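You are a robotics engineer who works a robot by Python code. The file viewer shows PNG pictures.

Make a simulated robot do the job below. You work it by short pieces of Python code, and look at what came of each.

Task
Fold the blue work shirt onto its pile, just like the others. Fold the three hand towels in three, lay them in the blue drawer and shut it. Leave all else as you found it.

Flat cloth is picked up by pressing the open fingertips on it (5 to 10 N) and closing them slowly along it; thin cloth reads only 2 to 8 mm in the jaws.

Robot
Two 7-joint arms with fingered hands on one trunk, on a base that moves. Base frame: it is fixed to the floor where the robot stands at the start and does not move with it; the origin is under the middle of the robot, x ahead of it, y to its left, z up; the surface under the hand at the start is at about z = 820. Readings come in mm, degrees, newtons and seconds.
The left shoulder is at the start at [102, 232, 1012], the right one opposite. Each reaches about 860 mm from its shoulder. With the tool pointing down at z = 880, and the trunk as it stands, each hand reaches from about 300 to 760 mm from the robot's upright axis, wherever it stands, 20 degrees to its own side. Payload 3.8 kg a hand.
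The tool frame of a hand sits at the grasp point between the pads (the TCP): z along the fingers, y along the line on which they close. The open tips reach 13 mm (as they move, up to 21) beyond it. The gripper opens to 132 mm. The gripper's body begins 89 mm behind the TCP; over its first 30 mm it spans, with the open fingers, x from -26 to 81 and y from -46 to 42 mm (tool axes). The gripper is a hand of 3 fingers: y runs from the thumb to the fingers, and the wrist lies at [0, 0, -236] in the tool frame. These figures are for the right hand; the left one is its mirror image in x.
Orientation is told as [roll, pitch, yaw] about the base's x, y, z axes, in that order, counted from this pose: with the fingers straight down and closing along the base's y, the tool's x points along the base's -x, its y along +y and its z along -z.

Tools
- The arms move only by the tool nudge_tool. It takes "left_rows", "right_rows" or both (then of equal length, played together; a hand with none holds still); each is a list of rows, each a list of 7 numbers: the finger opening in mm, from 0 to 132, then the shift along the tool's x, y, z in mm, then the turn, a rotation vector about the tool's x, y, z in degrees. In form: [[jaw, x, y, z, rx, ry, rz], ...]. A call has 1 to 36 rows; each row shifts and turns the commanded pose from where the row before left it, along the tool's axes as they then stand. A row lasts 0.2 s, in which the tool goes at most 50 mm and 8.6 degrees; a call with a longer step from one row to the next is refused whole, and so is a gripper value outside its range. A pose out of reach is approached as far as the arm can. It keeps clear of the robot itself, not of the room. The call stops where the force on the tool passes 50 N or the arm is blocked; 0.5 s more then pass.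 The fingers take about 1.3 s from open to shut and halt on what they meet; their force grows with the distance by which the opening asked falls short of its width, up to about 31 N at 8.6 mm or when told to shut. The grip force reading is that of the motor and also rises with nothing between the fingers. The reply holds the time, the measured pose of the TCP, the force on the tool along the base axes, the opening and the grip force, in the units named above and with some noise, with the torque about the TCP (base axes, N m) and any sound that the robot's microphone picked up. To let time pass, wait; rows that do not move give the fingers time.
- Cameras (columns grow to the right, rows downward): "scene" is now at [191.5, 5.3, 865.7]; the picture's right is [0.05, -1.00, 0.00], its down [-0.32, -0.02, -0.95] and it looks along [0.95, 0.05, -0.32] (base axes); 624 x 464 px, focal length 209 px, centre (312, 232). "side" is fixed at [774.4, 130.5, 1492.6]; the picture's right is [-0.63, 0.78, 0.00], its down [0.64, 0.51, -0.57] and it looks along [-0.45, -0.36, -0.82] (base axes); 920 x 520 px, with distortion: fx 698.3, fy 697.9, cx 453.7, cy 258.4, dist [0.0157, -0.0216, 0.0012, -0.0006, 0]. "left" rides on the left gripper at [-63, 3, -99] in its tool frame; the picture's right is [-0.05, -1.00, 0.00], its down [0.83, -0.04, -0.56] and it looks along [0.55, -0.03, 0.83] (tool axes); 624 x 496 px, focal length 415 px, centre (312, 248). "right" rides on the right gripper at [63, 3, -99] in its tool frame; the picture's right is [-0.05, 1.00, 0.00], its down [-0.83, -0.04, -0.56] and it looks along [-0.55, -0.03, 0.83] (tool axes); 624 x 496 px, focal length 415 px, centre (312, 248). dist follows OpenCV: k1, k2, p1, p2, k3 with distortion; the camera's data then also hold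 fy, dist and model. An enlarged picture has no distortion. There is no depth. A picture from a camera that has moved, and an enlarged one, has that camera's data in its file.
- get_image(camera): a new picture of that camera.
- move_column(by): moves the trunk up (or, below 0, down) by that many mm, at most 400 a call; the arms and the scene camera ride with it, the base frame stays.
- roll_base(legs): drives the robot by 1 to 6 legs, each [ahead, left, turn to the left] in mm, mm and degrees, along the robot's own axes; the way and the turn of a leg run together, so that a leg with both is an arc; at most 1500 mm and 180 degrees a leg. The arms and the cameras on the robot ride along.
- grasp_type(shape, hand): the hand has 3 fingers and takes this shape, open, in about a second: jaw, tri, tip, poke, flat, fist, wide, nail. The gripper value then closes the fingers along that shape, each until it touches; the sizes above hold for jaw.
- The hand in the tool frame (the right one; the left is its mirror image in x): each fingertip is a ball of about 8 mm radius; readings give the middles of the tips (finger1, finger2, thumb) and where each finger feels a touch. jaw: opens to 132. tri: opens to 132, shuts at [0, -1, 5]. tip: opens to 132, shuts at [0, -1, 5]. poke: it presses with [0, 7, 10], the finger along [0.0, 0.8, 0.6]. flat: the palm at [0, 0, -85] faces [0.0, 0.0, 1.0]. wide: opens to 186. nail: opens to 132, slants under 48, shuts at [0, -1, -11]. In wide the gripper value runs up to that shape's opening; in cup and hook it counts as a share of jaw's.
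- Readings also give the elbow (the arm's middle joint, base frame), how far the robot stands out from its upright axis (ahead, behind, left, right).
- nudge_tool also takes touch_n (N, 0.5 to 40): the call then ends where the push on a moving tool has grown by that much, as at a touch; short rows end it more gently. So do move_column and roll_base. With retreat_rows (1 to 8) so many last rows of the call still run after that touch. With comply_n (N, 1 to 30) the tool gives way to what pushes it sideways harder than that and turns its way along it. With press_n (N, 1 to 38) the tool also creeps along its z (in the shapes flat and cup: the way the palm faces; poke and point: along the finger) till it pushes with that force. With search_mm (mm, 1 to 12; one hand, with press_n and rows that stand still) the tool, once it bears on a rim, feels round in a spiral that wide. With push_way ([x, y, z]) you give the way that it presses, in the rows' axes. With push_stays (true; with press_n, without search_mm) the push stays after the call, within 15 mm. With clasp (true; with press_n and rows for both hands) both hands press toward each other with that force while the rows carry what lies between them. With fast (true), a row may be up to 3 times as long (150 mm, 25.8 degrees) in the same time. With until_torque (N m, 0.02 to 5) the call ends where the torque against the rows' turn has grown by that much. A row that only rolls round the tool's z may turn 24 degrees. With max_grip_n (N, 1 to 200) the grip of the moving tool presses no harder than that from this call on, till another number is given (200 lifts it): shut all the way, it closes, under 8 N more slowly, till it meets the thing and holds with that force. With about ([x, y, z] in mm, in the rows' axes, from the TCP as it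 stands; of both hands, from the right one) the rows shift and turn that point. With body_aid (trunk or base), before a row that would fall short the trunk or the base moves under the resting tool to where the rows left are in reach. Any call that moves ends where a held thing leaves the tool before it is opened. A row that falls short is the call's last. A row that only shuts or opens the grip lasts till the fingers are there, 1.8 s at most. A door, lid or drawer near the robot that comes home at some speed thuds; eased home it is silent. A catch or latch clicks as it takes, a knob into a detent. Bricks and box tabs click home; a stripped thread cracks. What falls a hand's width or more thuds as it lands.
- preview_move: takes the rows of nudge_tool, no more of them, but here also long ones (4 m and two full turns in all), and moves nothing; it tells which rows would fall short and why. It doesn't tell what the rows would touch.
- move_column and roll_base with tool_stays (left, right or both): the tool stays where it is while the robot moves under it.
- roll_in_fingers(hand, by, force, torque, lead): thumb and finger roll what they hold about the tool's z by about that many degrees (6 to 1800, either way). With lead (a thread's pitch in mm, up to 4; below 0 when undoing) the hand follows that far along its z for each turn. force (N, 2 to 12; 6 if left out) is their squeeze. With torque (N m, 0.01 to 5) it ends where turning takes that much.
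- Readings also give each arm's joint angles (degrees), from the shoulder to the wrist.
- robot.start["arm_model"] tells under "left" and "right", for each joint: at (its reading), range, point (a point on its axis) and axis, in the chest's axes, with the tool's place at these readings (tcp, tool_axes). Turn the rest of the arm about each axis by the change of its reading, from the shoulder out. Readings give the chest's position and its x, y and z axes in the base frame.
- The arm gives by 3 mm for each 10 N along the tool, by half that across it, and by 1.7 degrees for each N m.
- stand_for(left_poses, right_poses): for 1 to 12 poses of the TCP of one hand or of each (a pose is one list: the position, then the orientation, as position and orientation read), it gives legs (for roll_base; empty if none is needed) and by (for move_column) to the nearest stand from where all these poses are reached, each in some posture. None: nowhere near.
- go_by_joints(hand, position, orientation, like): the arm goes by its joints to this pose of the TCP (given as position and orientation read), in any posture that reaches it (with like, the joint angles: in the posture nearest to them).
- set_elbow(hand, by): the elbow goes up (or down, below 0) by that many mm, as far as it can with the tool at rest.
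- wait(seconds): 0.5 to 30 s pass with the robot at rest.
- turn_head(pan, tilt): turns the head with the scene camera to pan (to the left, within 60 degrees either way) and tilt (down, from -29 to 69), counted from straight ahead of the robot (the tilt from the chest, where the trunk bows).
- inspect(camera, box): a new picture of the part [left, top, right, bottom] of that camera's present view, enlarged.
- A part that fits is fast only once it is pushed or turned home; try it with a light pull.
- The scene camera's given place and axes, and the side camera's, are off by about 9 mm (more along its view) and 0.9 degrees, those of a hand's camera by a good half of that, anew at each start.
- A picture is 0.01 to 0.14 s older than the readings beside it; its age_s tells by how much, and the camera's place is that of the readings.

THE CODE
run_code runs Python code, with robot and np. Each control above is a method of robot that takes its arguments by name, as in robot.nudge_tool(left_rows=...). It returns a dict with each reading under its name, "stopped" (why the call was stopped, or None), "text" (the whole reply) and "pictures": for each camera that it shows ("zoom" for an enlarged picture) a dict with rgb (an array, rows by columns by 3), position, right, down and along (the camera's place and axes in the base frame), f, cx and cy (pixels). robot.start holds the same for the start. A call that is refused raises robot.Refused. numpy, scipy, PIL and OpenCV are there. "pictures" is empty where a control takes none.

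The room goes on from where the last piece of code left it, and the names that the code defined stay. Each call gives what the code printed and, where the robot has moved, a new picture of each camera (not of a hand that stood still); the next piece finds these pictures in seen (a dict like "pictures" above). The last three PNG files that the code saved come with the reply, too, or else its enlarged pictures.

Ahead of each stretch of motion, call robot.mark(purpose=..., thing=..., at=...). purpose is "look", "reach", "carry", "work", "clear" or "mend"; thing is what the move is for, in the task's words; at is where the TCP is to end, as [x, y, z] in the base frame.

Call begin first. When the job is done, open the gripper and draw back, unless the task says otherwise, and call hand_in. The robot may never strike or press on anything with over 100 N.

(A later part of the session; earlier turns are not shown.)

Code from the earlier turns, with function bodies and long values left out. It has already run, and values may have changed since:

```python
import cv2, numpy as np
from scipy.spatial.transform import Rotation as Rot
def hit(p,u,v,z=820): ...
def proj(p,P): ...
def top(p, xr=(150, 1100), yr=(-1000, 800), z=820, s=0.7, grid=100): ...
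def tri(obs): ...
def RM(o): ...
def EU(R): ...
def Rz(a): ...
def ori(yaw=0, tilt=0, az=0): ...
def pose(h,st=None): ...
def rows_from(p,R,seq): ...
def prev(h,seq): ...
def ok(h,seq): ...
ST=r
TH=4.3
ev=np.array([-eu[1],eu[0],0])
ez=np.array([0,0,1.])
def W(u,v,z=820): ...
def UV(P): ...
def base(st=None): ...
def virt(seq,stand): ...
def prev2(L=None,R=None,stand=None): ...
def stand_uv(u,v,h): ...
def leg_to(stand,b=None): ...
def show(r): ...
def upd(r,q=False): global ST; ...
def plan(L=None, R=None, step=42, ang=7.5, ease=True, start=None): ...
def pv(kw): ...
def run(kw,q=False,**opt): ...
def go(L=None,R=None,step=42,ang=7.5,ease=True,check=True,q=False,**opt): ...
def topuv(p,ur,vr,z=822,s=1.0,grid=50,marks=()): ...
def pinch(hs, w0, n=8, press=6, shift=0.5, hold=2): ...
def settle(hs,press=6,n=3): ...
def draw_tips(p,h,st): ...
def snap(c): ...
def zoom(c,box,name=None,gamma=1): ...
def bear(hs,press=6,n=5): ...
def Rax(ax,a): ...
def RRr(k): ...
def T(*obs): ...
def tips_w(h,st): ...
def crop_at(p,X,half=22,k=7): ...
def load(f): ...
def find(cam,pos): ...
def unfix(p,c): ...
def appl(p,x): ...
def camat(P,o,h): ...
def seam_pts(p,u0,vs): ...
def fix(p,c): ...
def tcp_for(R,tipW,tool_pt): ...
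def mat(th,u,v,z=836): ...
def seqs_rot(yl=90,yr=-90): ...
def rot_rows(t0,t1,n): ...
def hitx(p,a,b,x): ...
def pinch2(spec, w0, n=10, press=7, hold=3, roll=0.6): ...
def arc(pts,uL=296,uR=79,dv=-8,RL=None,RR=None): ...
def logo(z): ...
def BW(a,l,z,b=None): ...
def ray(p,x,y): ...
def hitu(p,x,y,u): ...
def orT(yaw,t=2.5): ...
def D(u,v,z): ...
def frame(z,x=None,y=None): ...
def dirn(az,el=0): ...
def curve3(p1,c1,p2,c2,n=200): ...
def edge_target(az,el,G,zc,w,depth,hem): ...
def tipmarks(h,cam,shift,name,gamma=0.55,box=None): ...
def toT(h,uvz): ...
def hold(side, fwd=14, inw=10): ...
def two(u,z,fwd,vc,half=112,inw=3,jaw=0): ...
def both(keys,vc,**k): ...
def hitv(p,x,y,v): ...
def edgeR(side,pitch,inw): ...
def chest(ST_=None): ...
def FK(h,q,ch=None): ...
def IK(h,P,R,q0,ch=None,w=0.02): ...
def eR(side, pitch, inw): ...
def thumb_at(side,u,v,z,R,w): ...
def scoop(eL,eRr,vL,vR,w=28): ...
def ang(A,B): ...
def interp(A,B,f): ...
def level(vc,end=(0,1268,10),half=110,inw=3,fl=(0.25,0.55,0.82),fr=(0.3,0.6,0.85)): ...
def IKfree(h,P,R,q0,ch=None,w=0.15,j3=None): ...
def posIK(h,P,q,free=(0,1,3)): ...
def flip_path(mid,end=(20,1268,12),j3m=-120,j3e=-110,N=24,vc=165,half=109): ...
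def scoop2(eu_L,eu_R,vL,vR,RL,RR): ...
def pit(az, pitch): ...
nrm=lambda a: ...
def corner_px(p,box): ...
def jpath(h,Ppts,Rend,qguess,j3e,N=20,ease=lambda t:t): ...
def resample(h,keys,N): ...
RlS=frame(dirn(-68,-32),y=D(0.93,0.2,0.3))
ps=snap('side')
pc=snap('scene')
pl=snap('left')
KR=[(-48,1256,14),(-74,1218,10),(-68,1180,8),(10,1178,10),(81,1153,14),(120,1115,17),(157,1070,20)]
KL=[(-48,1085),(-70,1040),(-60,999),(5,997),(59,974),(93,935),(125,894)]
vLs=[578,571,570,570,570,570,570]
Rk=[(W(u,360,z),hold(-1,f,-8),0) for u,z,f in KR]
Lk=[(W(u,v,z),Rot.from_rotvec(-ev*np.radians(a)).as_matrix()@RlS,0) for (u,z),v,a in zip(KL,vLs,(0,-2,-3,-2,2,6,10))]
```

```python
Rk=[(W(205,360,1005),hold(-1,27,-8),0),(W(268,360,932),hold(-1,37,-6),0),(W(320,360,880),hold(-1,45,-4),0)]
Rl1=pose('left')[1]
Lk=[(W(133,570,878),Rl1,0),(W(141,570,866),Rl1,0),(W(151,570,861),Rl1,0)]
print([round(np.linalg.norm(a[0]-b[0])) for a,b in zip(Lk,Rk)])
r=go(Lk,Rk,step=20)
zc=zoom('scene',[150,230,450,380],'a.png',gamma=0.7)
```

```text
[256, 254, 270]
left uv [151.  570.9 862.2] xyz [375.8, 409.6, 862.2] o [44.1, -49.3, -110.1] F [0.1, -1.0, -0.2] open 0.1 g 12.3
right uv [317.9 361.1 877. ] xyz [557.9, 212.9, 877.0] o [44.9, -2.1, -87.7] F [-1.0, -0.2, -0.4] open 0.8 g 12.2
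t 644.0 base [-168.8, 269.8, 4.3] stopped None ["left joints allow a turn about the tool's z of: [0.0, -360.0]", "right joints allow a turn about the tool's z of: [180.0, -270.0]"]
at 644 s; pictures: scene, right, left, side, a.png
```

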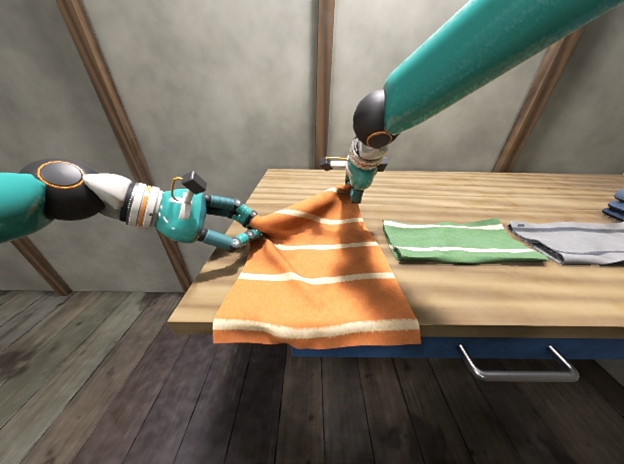

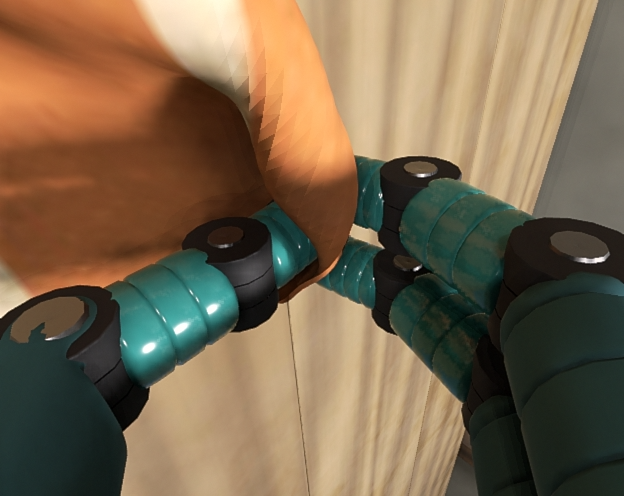

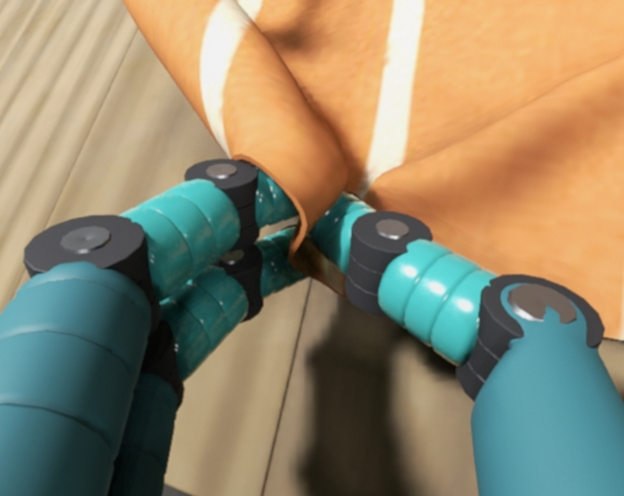

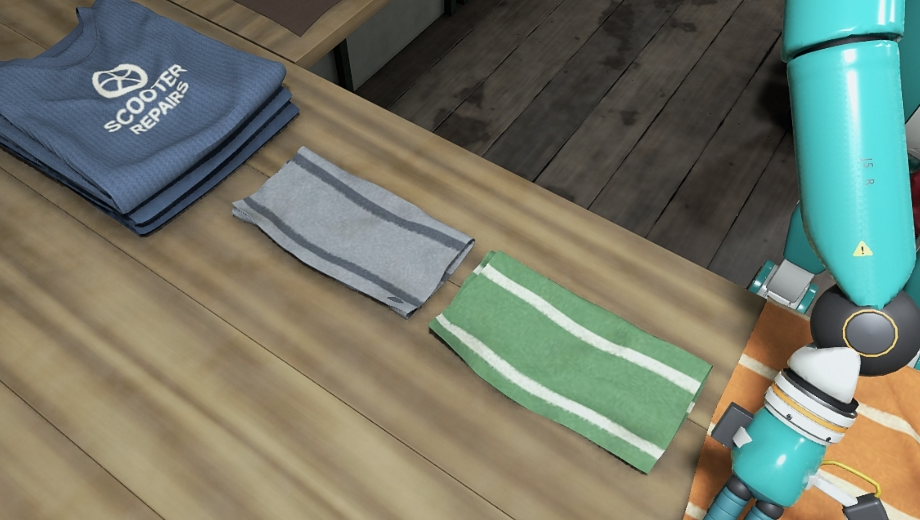

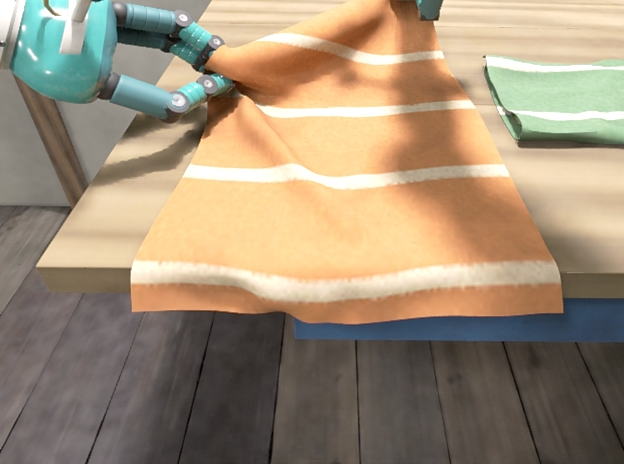

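```python
Rr1=pose('right')[1]
RlT=Rot.from_rotvec(ev*np.radians(4)).as_matrix()@Rl1
r=go([(W(157,571,861),RlT,0)],[(W(324,361,876),Rr1,0)],step=5,q=True)
zc=zoom('scene',[150,230,450,380],'a.png',gamma=0.7)
robot.mark(purpose="reach",thing="orange hand towel, near hem",at=W(-66,475,828).tolist())
r=run({'left_rows':[[12,0,0,0,0,0,0],[26,0,0,-5,0,0,0],[28,0,0,-15,0,0,0],[28,0,0,-20,0,0,0]],'right_rows':[[12,0,0,0,0,0,0],[26,0,0,-5,0,0,0],[28,0,0,-15,0,0,0],[28,0,0,-20,0,0,0]]})
print(ST['left_joint angles'],ST['right_joint angles'])
zc=zoom('scene',[150,180,450,380],'b.png',gamma=0.7)
```

```text
left uv [143.6 601.8 880. ] xyz [366.1, 439.9, 880.0] o [38.4, -51.6, -106.0] F [0.7, -0.2, 0.2] open 28.3 g 0.0
right uv [296.6 363.  905.8] xyz [536.5, 213.2, 905.8] o [45.0, -2.2, -87.7] F [-0.3, -0.4, -0.2] open 27.8 g 0.1
t 646.9 base [-168.8, 269.8, 4.3] stopped None ["left joints allow a turn about the tool's z of: [0.0, -360.0]", "right joints allow a turn about the tool's z of: [170.0, -280.0]"]
[37.3, 47.5, -32.1, 87.6, -79.9, 45.7, -169.9] [104.6, 29.1, -121.6, 69.7, 59.9, -38.2, 94.1]
at 647 s; pictures: scene, right, left, side, a.png, b.png
```

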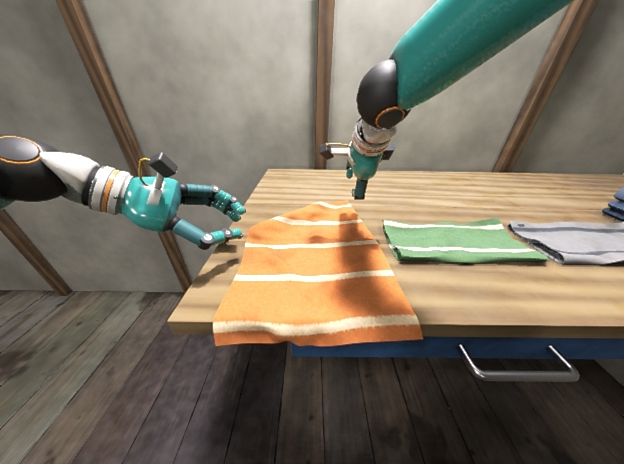

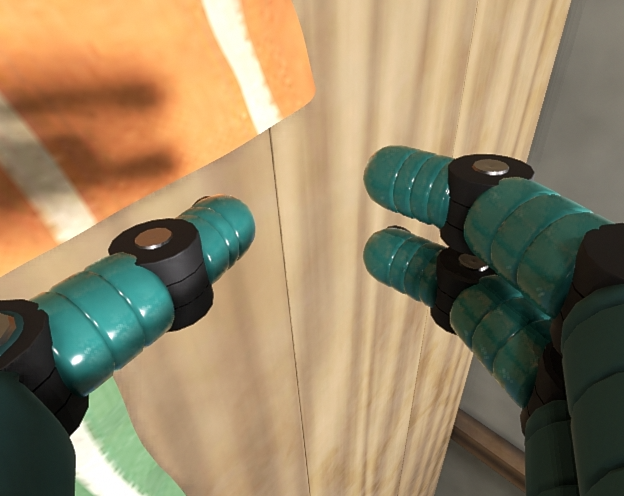

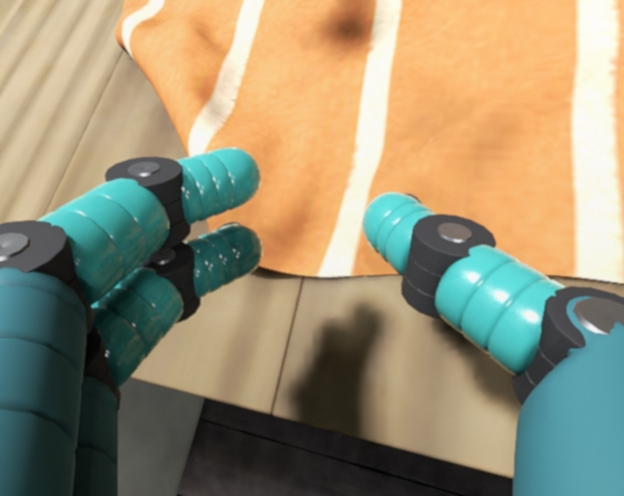

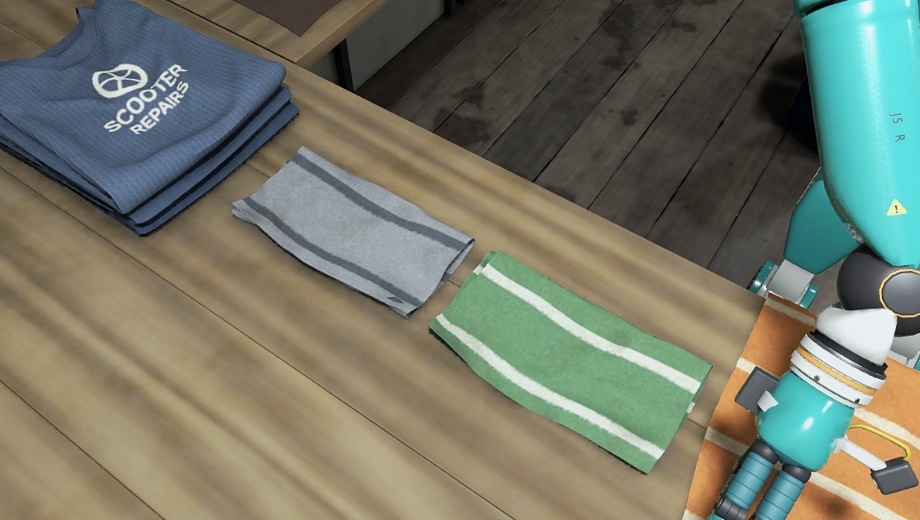

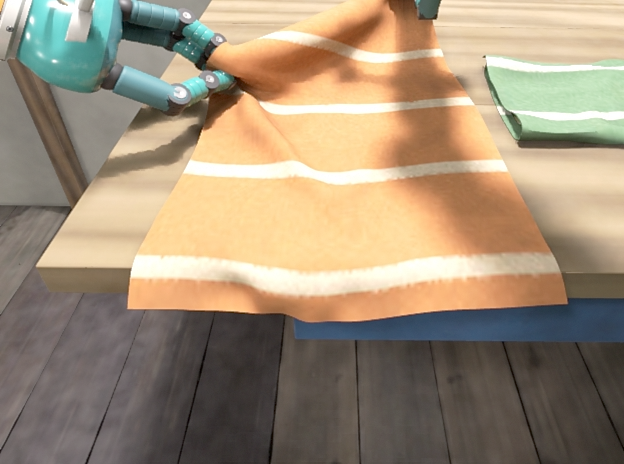

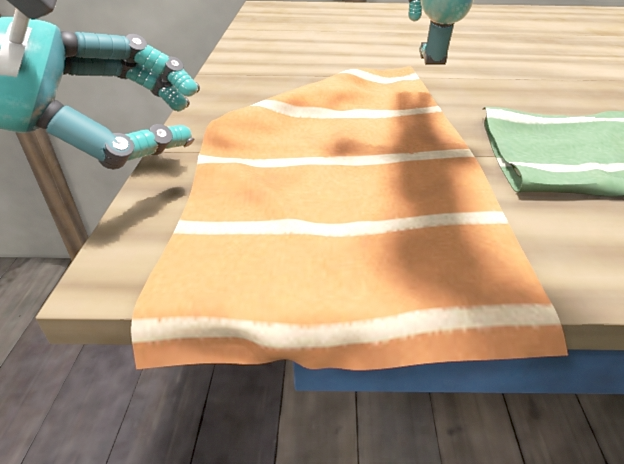

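```python
Pl,Rl0=pose('left'); Pr,Rr0=pose('right')
RL_,RR_=eR(1,28,33),eR(-1,25,30)
Lk=[(W(90,600,890),interp(Rl0,RL_,0.3),28),(W(10,590,885),interp(Rl0,RL_,0.65),30),(W(-58,580,856),interp(Rl0,RL_,0.95),34),(W(-66,578,824),RL_,38)]
Rk=[(W(160,358,912),interp(Rr0,RR_,0.3),28),(W(30,354,895),interp(Rr0,RR_,0.7),28),(W(-58,352,856),interp(Rr0,RR_,0.95),30),(W(-66,352,826),RR_,33)]
r=go(Lk,Rk,step=32)
print(ST['left_joint angles'],ST['right_joint angles'])
zl=zoom('left',[220,130,420,320],'a.png',gamma=0.6); zr=zoom('right',[220,150,420,340],'b.png',gamma=0.6)
zc=zoom('scene',[190,290,450,380],'c.png',gamma=0.6)
```

```text
left uv [-66.9 578.7 826.1] xyz [157.9, 401.1, 826.1] o [65.7, -14.5, -115.2] F [0.2, -0.1, 0.4] open 37.9 g 0.0
right uv [-66.9 352.2 828.1] xyz [174.9, 175.2, 828.1] o [67.8, 12.2, -58.3] F [-0.4, -0.1, 0.5] open 32.9 g 0.0
t 650.6 base [-168.8, 269.8, 4.3] stopped None ["left joints allow a turn about the tool's z of: [10.0, -120.0]", "right joints allow a turn about the tool's z of: [210.0, -320.0]"]
[-13.5, 34.4, -27.7, 131.3, -164.2, 29.0, -160.4] [64.0, 56.8, -124.2, 132.7, -50.1, -73.2, 131.3]
at 651 s; pictures: scene, right, left, side, a.png, b.png, c.png
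```

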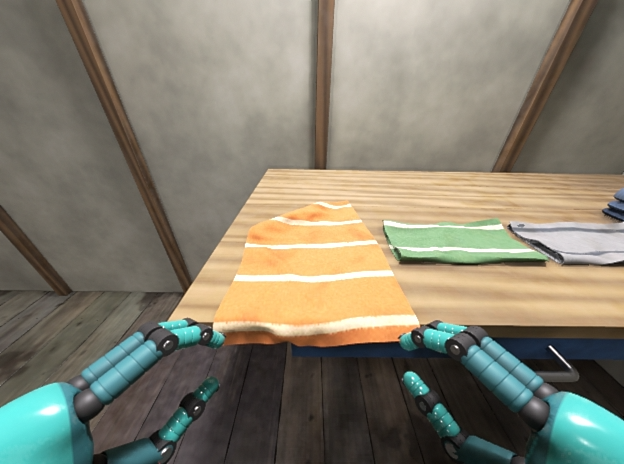

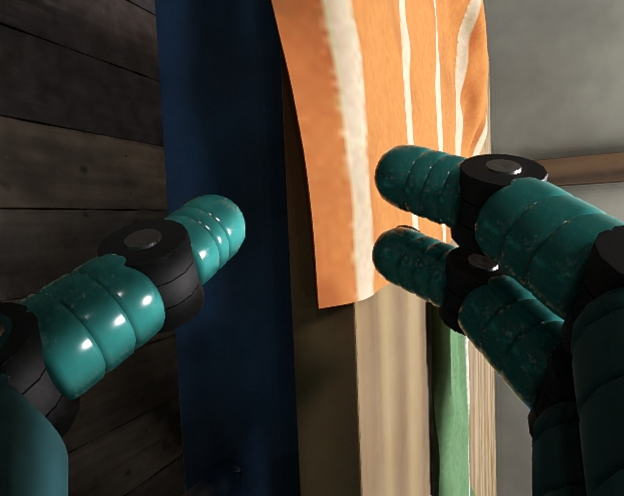

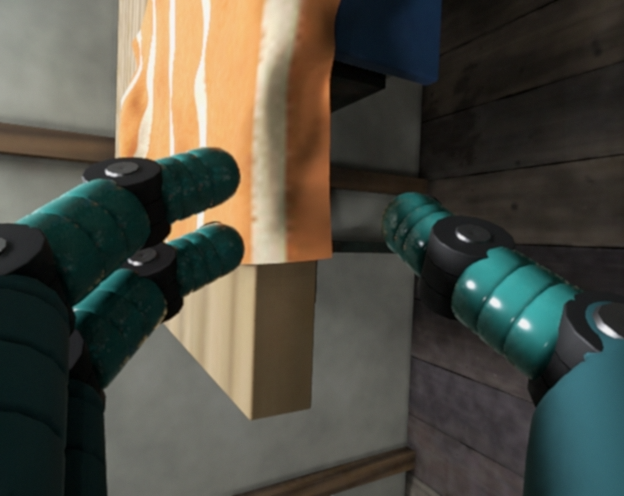

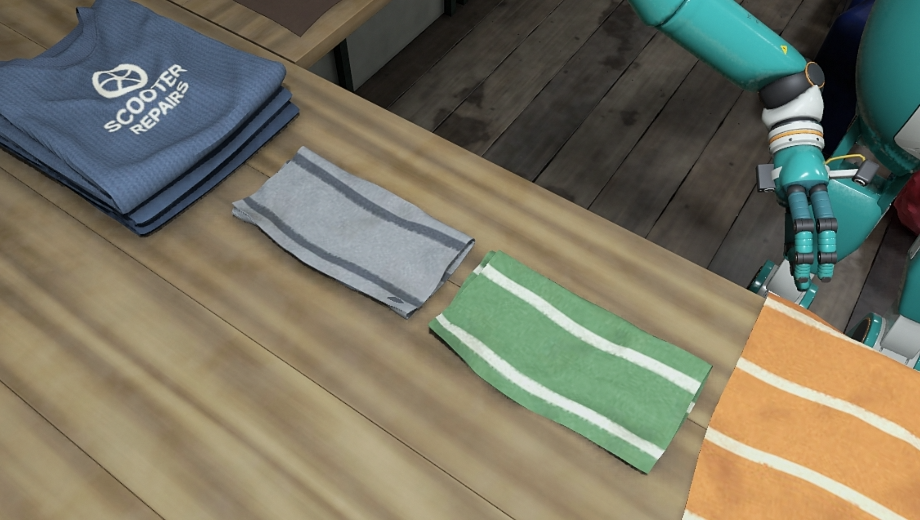

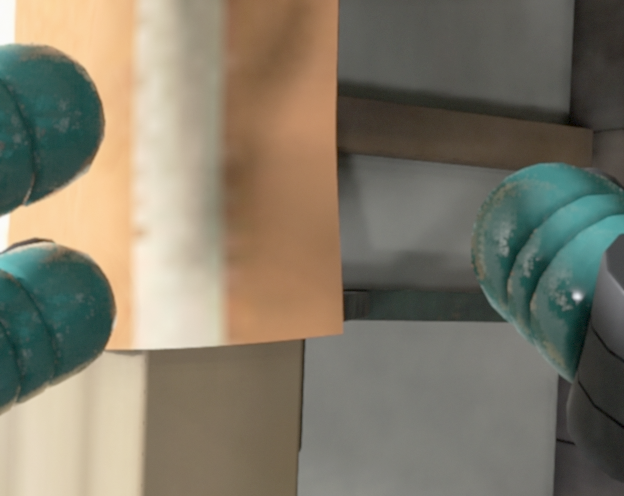

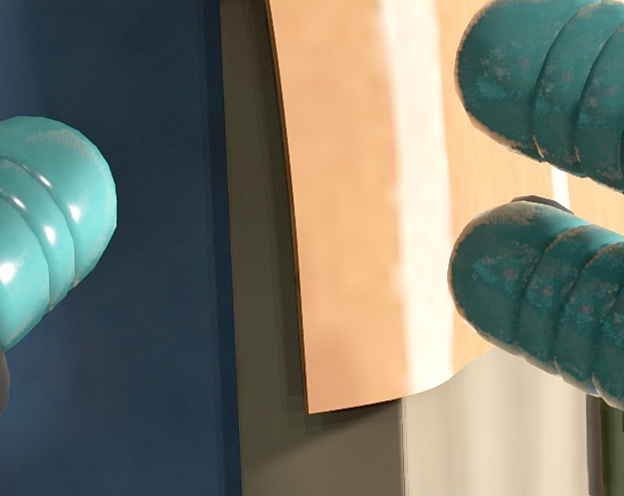

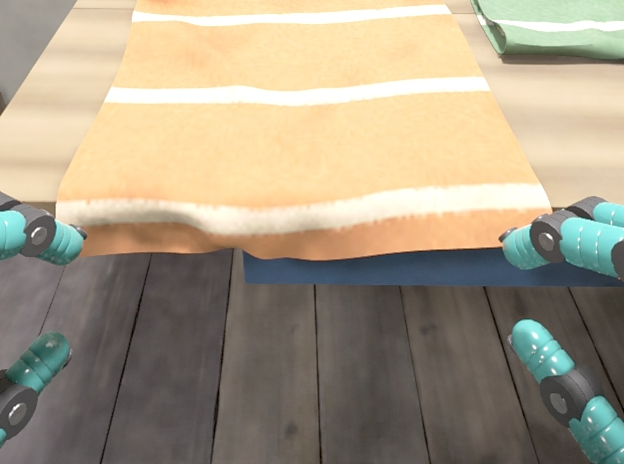

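```python
print('L edge',UV(hit(zl,147,380,820)).round(1),'lower',hitu(zl,300,380,-16).round(1),'side edge at top',UV(hit(zl,140,349,822)).round(1))
print('R edge',UV(hit(zr,404,430,820)).round(1),'lower',hitu(zr,238,430,-16).round(1),'side edge at top',UV(hit(zr,440,385,823)).round(1))
print('L hem',curve3(zl,[(341,280),(337,200),(337,100),(338,20)],zc,[(60,258),(82,256),(120,252),(160,252),(220,248)]))
print('R hem',curve3(zr,[(305,370),(297,260),(286,150),(275,50)],zc,[(560,243),(500,246),(440,249),(390,256),(340,261)]))
print('corner L',[hitu(zl,343,333,u).round(1) for u in (-20,-26,-32)],'R',[hitu(zr,309,413,u).round(1) for u in (-26,-32,-38)])
```

```text
L edge [-14.  596.6 820. ] lower [-16.  596.7 794.5] side edge at top [-15.9 591.8 822. ]
R edge [-15.9 318.1 820. ] lower [-16.  316.4 792.3] side edge at top [ -8.2 323.4 823. ]
L hem [[-35.7 580.6 799.7   0. ]
 [-35.  569.2 800.4   0. ]
 [-34.8 555.1 800.8   0. ]
 [-35.1 543.9 801.3   0. ]]
R hem [[-42.5 331.4 817.8   0.1]
 [-42.7 345.1 817.5   0. ]
 [-43.1 358.3 816.9   0.1]
 [-42.8 370.6 815.9   0. ]]
corner L [array([-20. , 588.9, 789.1]), array([-26. , 588.6, 792.9]), array([-32. , 588.4, 796.7])] R [array([-26. , 322.2, 809.8]), array([-32. , 323.6, 812.8]), array([-38. , 325. , 815.8])]
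at 651 s; pictures: none, as the robot has not moved
```

```python
pL=[(-32,781,41),(-8.5,781,43),(-9.6,790,39),(-12.5,803,32),(-14.5,816,28),(-11.5,834,28)]
pR=[(-32,793,33),(-11.5,794,32),(-11,804,30),(-12,815,28),(-11,827,28),(-5,836,28)]
Lk=[thumb_at(1,-14.5+a,567,z,RL_,w) for a,z,w in pL]; Rk=[thumb_at(-1,-16+a,346,z,RR_,w) for a,z,w in pR]
robot.mark(purpose="reach",thing="orange hand towel, near hem",at=Lk[-1][0].tolist())
k1=plan(Lk[:2],Rk[:2],step=11); k2=plan(Lk[2:],Rk[2:],step=7,start={'left':Lk[1],'right':Rk[1]})
kw={k:k1[k]+k2[k] for k in k1}; t=pv(kw); print(t[:200]); assert t.startswith('every')
r=run(kw)
for h in ('left','right'): print([UV(t).round(1) for t in tips_w(h,ST)])
```

```text
every row is in reach
left uv [-19.  570.2 854. ] xyz [206.3, 396.2, 854.0] o [66.1, -14.9, -115.9] F [0.7, 0.0, -0.3] open 26.7 g 0.1
right uv [-13.8 343.3 859.4] xyz [228.5, 170.3, 859.4] o [68.0, 12.2, -58.0] F [0.5, 0.0, 0.0] open 26.5 g 0.0
t 653.6 base [-168.8, 269.8, 4.3] stopped None ["left joints allow a turn about the tool's z of: [20.0, -100.0]", "right joints allow a turn about the tool's z of: [200.0, -320.0]"]
[array([-10.4, 557.7, 874.6]), array([  1.3, 577.3, 868.3]), array([-26.7, 567.5, 832.3])]
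[array([ -5.1, 356.8, 879.1]), array([  5.5, 336.5, 875. ]), array([-19.9, 346.1, 837.1])]
at 654 s; pictures: scene, right, left, side
```

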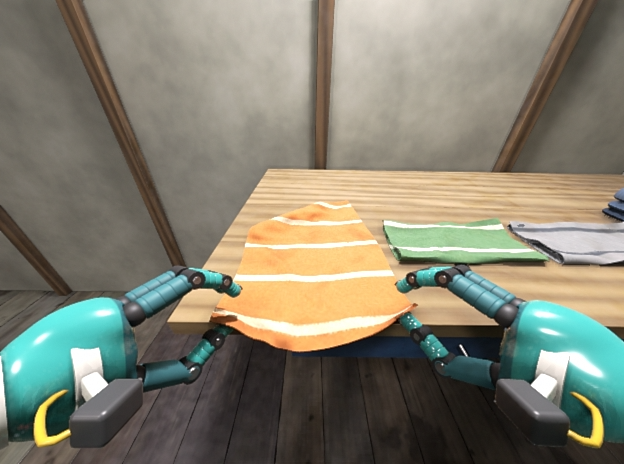

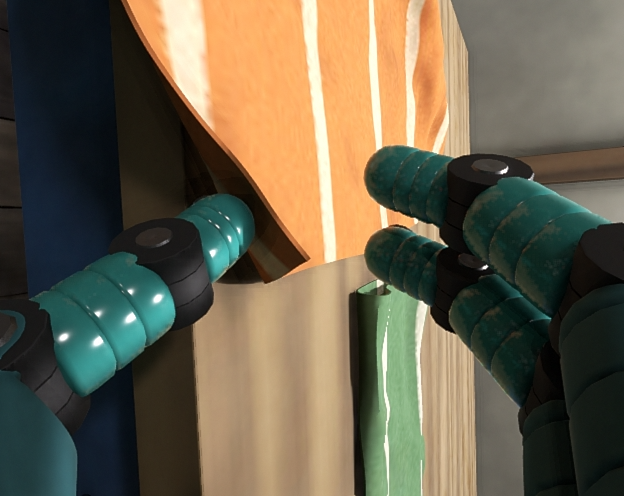

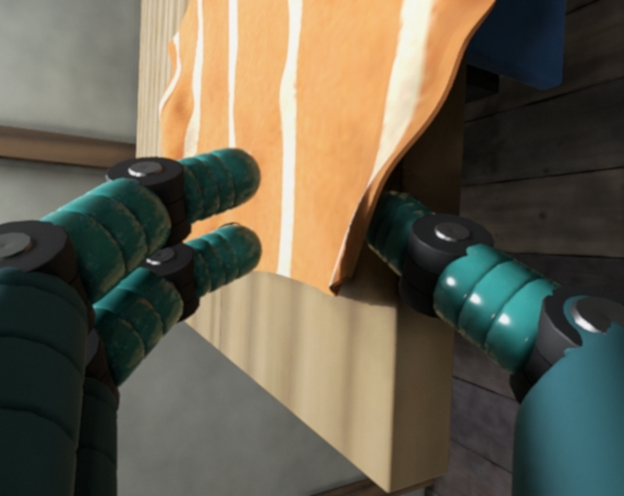

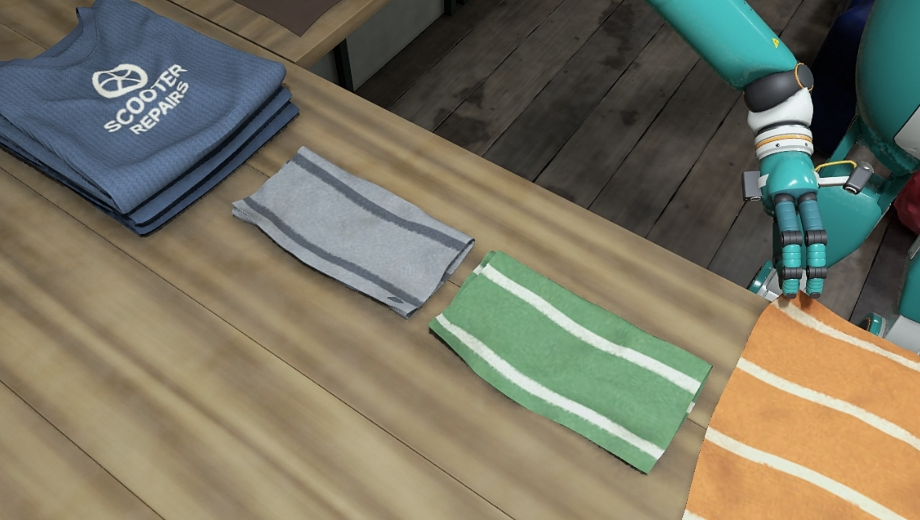

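```python
rowsL=[[26,0,1,3,0,0,0],[21,0,-2,2,0,0,0],[13,0,-4,1,0,0,0],[5,0,-4,0,0,0,0],[0,0,-1,0,0,0,0]]+[[0]*7]*4
rowsR=[[26,0,2,6,0,0,0],[21,0,-2,4,0,0,0],[13,0,-4,1,0,0,0],[5,0,-4,0,0,0,0],[0,0,-1,0,0,0,0]]+[[0]*7]*4
r=run({'left_rows':rowsL,'right_rows':rowsR},max_grip_n=12)
print(ST['left_fingertips'],ST['right_fingertips'])
Pl,Rl0=pose('left'); Pr,Rr0=pose('right')
for K in ([(-5,895,40,22),(15,980,60,10),(30,1090,72,6),(28,1190,78,6),(8,1262,80,6)],[(-5,895,42,26),(15,980,62,16),(30,1090,72,10),(28,1190,78,10),(8,1262,80,10)]):
    Lk=[(W(u,570,z),eR(1,p_,i_),0) for u,z,p_,i_ in K]; Rk=[(W(u,346,z),eR(-1,p_,i_),0) for u,z,p_,i_ in K]
    kw=plan(Lk,Rk,step=28); print(len(kw['left_rows']),pv(kw)[:250])
```

```text
left uv [-17.  566.  844.7] xyz [208.6, 392.1, 844.7] o [66.1, -15.0, -115.9] F [0.2, 0.4, 0.0] open 0.0 g 11.8
right uv [ -8.8 348.8 845.9] xyz [233.1, 176.2, 845.9] o [68.0, 12.2, -58.0] F [0.6, -0.4, 0.0] open 0.0 g 12.3
t 656.0 base [-168.8, 269.8, 4.3] stopped None ["left joints allow a turn about the tool's z of: [20.0, -100.0]", "right joints allow a turn about the tool's z of: [200.0, -320.0]"]
[[-11.1, 6.5, 7.2], [11.8, 7.0, 6.7], [0.4, -9.3, 6.2]] [[12.3, 4.0, 5.2], [-12.0, 2.8, 6.5], [-0.1, -4.9, 4.8]]
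16 left hand would fall short: row 3, 4, 5, 8, 9, 10, 11, 12, 13, 14, 15, 16 (row 3: joint 5, 7 at its end (1 is at the shoulder); short by 23.0 mm and 7.0 degrees; another posture of the arm reaches the last pose; with body_aid the robot looks for a pl
16 every row is in reach
at 656 s; pictures: scene, right, left, side
```

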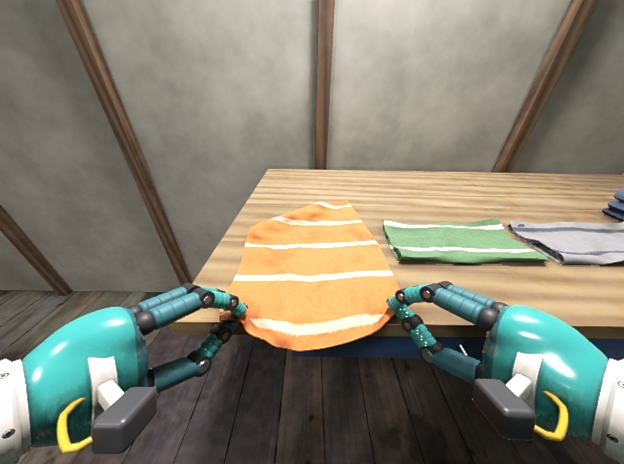

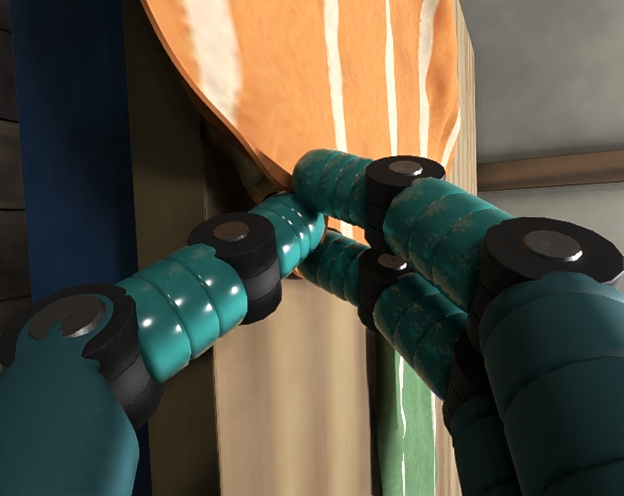

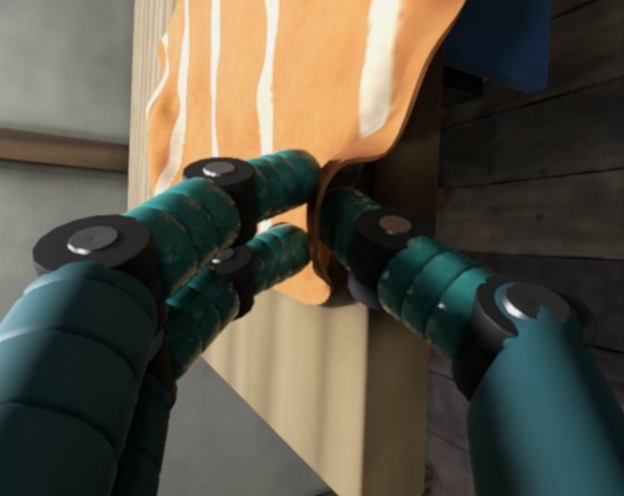

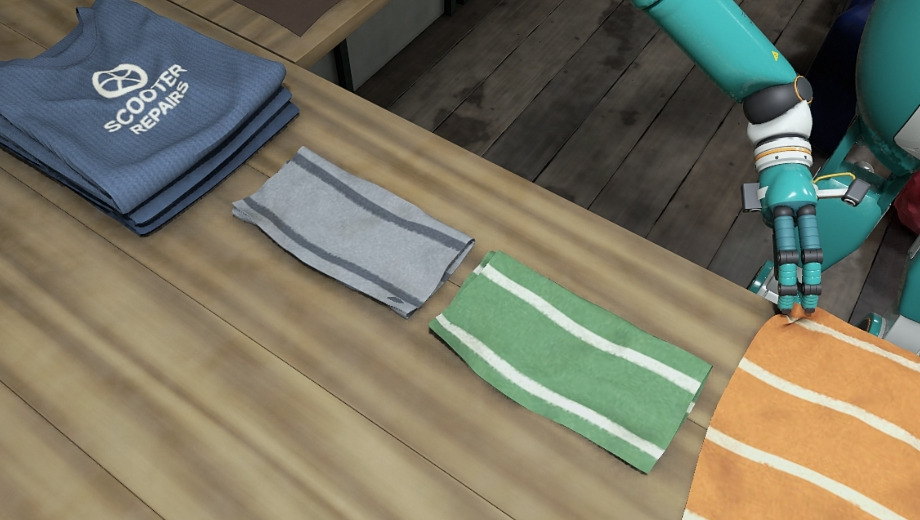

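```python
zl=zoom('left',[220,120,420,320],'a.png',gamma=0.55); zr=zoom('right',[200,120,400,320],'b.png',gamma=0.55)
zs=zoom('side',[730,270,870,380],'c.png',gamma=0.8)
```

```text
at 656 s; pictures: a.png, b.png, c.png
```

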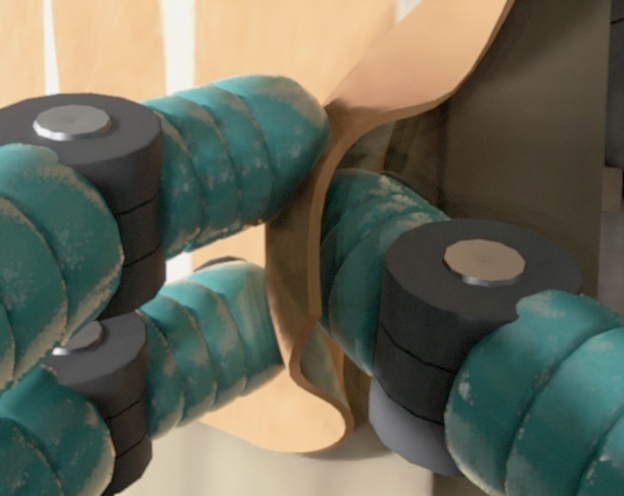

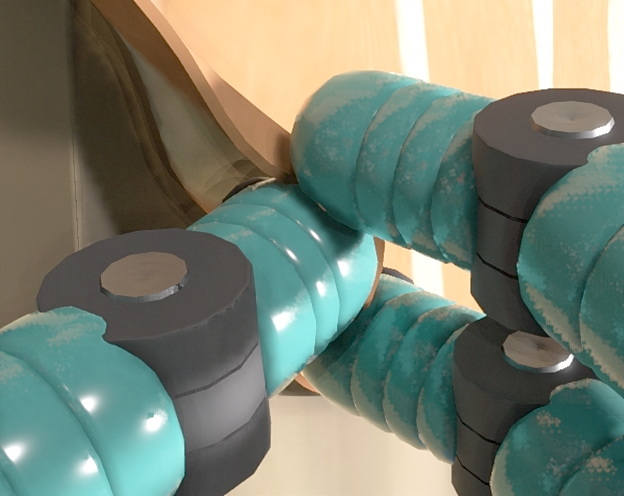

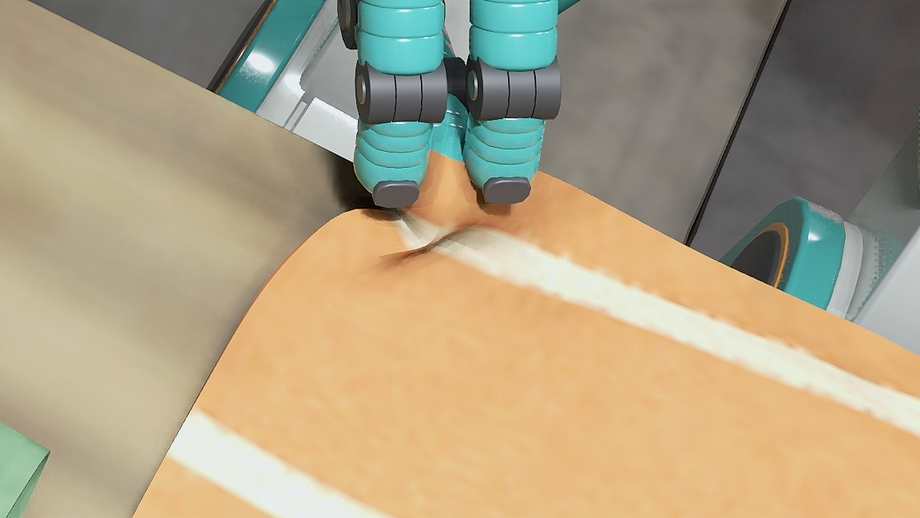

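```python
robot.mark(purpose="mend",thing="orange hand towel, near hem",at=W(-45,344,815).tolist())
r=go(R=[(W(-20,346,844),RR_,0),(W(-34,344,838),RR_,0)],step=9,q=True)
zr=zoom('right',[200,120,400,320],'a.png',gamma=0.55)
r=go(R=[(W(-42,344,836),RR_,24),thumb_at(-1,-58,346,795,RR_,40),thumb_at(-1,-48,346,781,RR_,42)],step=14)
zr=zoom('right',[180,100,420,340],'b.png',gamma=0.55); zc=zoom('scene',[330,290,450,380],'c.png',gamma=0.6)
```

```text
left uv [-19.1 565.4 843.5] xyz [206.6, 391.4, 843.5] o [66.1, -14.9, -115.9] F [-0.6, 0.3, -0.8] open 0.0 g 11.8
right uv [-40.8 343.6 808. ] xyz [201.6, 168.6, 808.0] o [67.9, 12.3, -57.8] F [-4.9, 0.0, -0.5] open 39.4 g 0.1
t 658.8 base [-168.9, 269.8, 4.3] stopped None ["right joints allow a turn about the tool's z of: [210.0, -320.0]"]
at 659 s; pictures: scene, right, side, a.png, b.png, c.png
```

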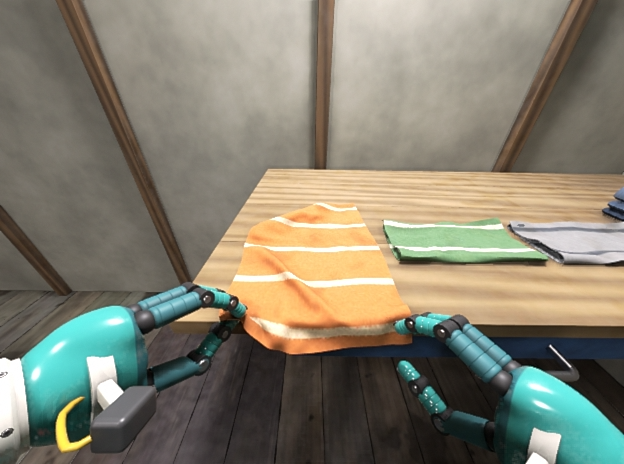

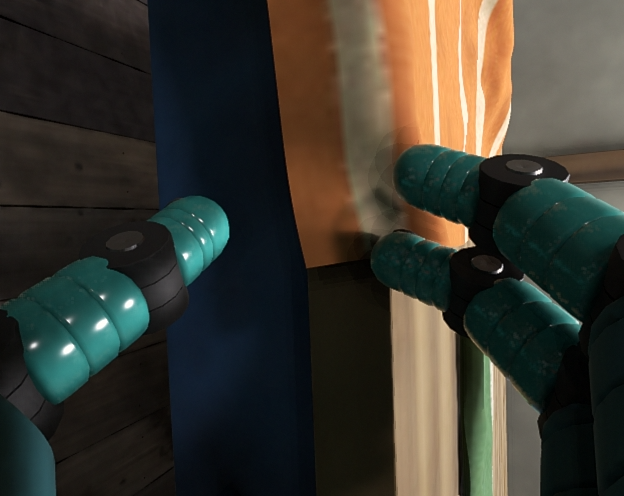

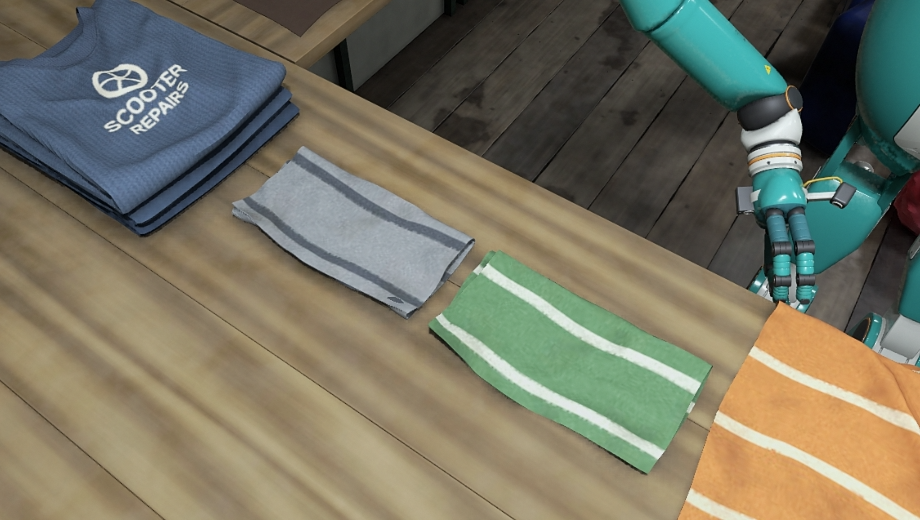

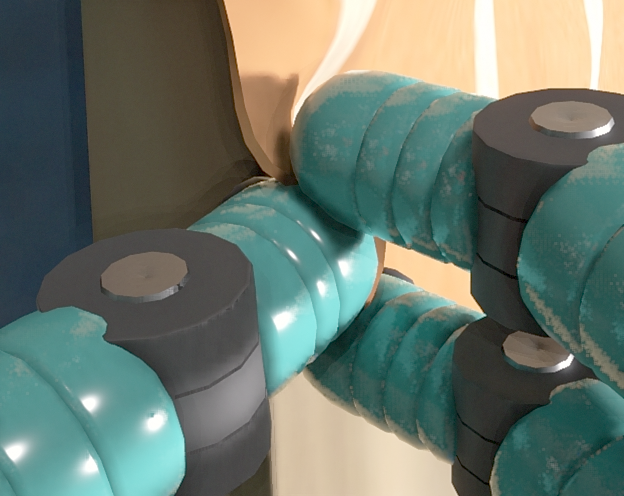

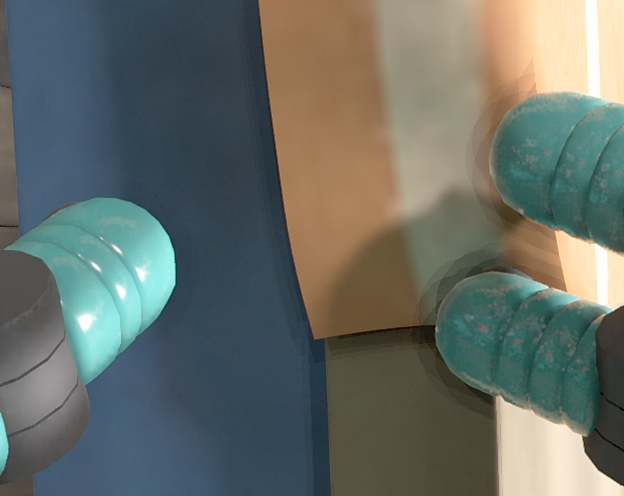

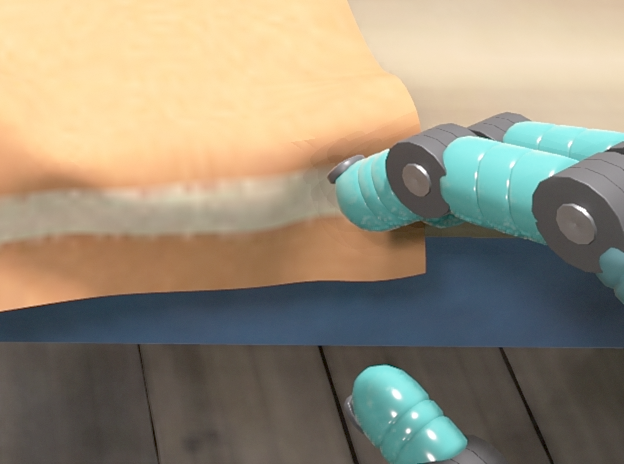

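```python
print(T((zr,314,339),(zc,426,273)),[hitu(zr,314,339,u).round(1) for u in (-20,-26,-32)],[hitu(zr,280,180,u).round(1) for u in (-20,-26,-32)])
print(curve3(zr,[(300,280),(282,180),(268,80)],zc,[(426,273),(340,281),(250,289),(150,292),(60,303)]))
print([UV(t).round(1) for t in tips_w('right',ST)])
```

```text
(array([-37. , 336.2, 800.9]), array([1.9, 1.9])) [array([-20. , 332.9, 792.8]), array([-26. , 333.5, 796.1]), array([-32. , 334.1, 799.3])] [array([-20. , 357.2, 788.2]), array([-26. , 356.5, 791.7]), array([-32. , 355.9, 795.2])]
[[-38.4 342.3 801.3   0.1]
 [-38.3 355.2 799.2   0. ]
 [-38.8 367.7 798.2   0.1]]
[array([-30.7, 356.3, 834.1]), array([-23.9, 335.1, 823.9]), array([-49.7, 345.2, 780.6])]
at 659 s; pictures: none, as the robot has not moved
```

```python
pR=[(-28,781,48),(-8.3,781,47),(-9.6,790,41),(-12,803,33),(-13.5,816,28),(-12.5,834,28)]
Rk=[thumb_at(-1,-16+a,355,z,RR_,w) for a,z,w in pR]
k1=plan(None,Rk[:2],step=9); k2=plan(None,Rk[2:],step=7,start={'right':Rk[1]})
kw={k:k1[k]+k2[k] for k in k1}; t=pv(kw); assert t.startswith('every')
r=run(kw)
zr=zoom('right',[180,100,420,340],'b.png',gamma=0.55)
```

```text
left uv [-18.6 566.4 842.1] xyz [207.0, 392.4, 842.1] o [66.0, -15.0, -115.9] F [0.0, -0.3, 0.3] open 0.0 g 12.4
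right uv [-18.8 353.3 856. ] xyz [222.8, 179.9, 856.0] o [68.2, 12.6, -58.5] F [0.2, 0.1, -0.1] open 28.2 g 0.0
t 662.8 base [-168.8, 269.8, 4.3] stopped None ["right joints allow a turn about the tool's z of: [200.0, -320.0]"]
at 663 s; pictures: scene, right, side, b.png
```

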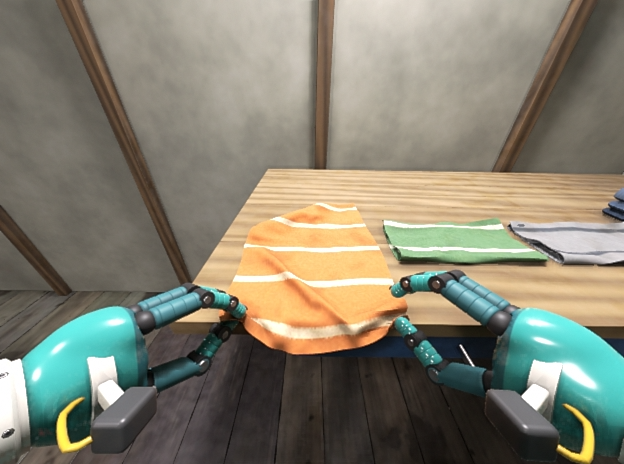

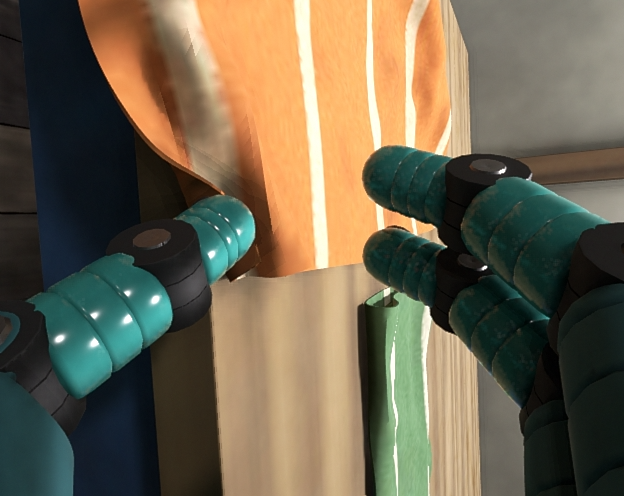

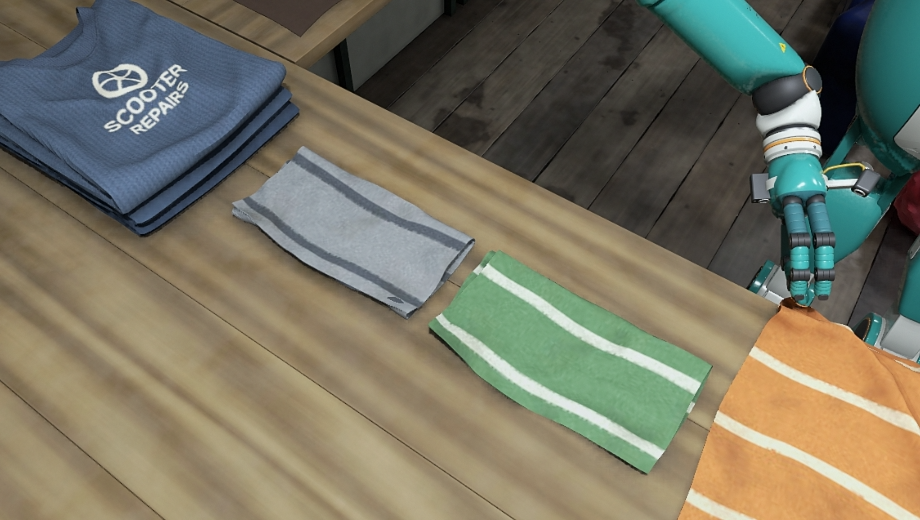

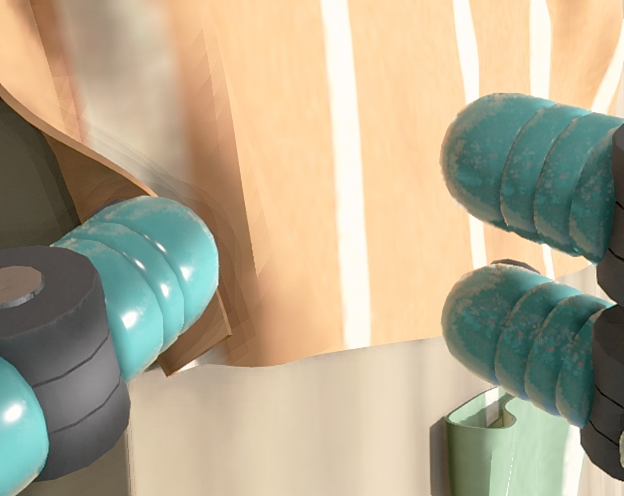

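```python
Pl,Rl0=pose('left'); Pr,Rr0=pose('right')
RrE=frame(dirn(48,-24),x=ez)
Lk=[(W(-16,566,850),Rl0,0),(W(-5,555,905),eR(1,44,27),0),(W(15,520,1020),eR(1,63,16),0),(W(25,480,1130),eR(1,72,10),0)]
Rk=[(W(-52,343,850),Rr0,28),(W(-80,315,870),interp(Rr0,RrE,0.3),27),(W(-80,300,910),interp(Rr0,RrE,0.7),26),(W(-62,305,945),RrE,26)]
kw=plan(Lk,Rk,step=24); t=pv(kw); print(len(kw['left_rows']),t[:300])
if t.startswith('every'):
    robot.mark(purpose="mend",thing="orange hand towel, near hem",at=W(0,400,915).tolist())
    r=run(kw); print(ST['left_joint angles'],ST['right_joint angles'],ST['left_fingertips'])
```

```text
15 right hand would fall short: row 8, 9, 10, 11, 12, 13, 14, 15 (row 8: joint 4, 7 at its end (1 is at the shoulder); short by 4.0 mm and 3.0 degrees; another posture of the arm reaches the last pose; with body_aid the robot looks for a place from which the rows are in reach)
at 663 s; pictures: scene, side
```

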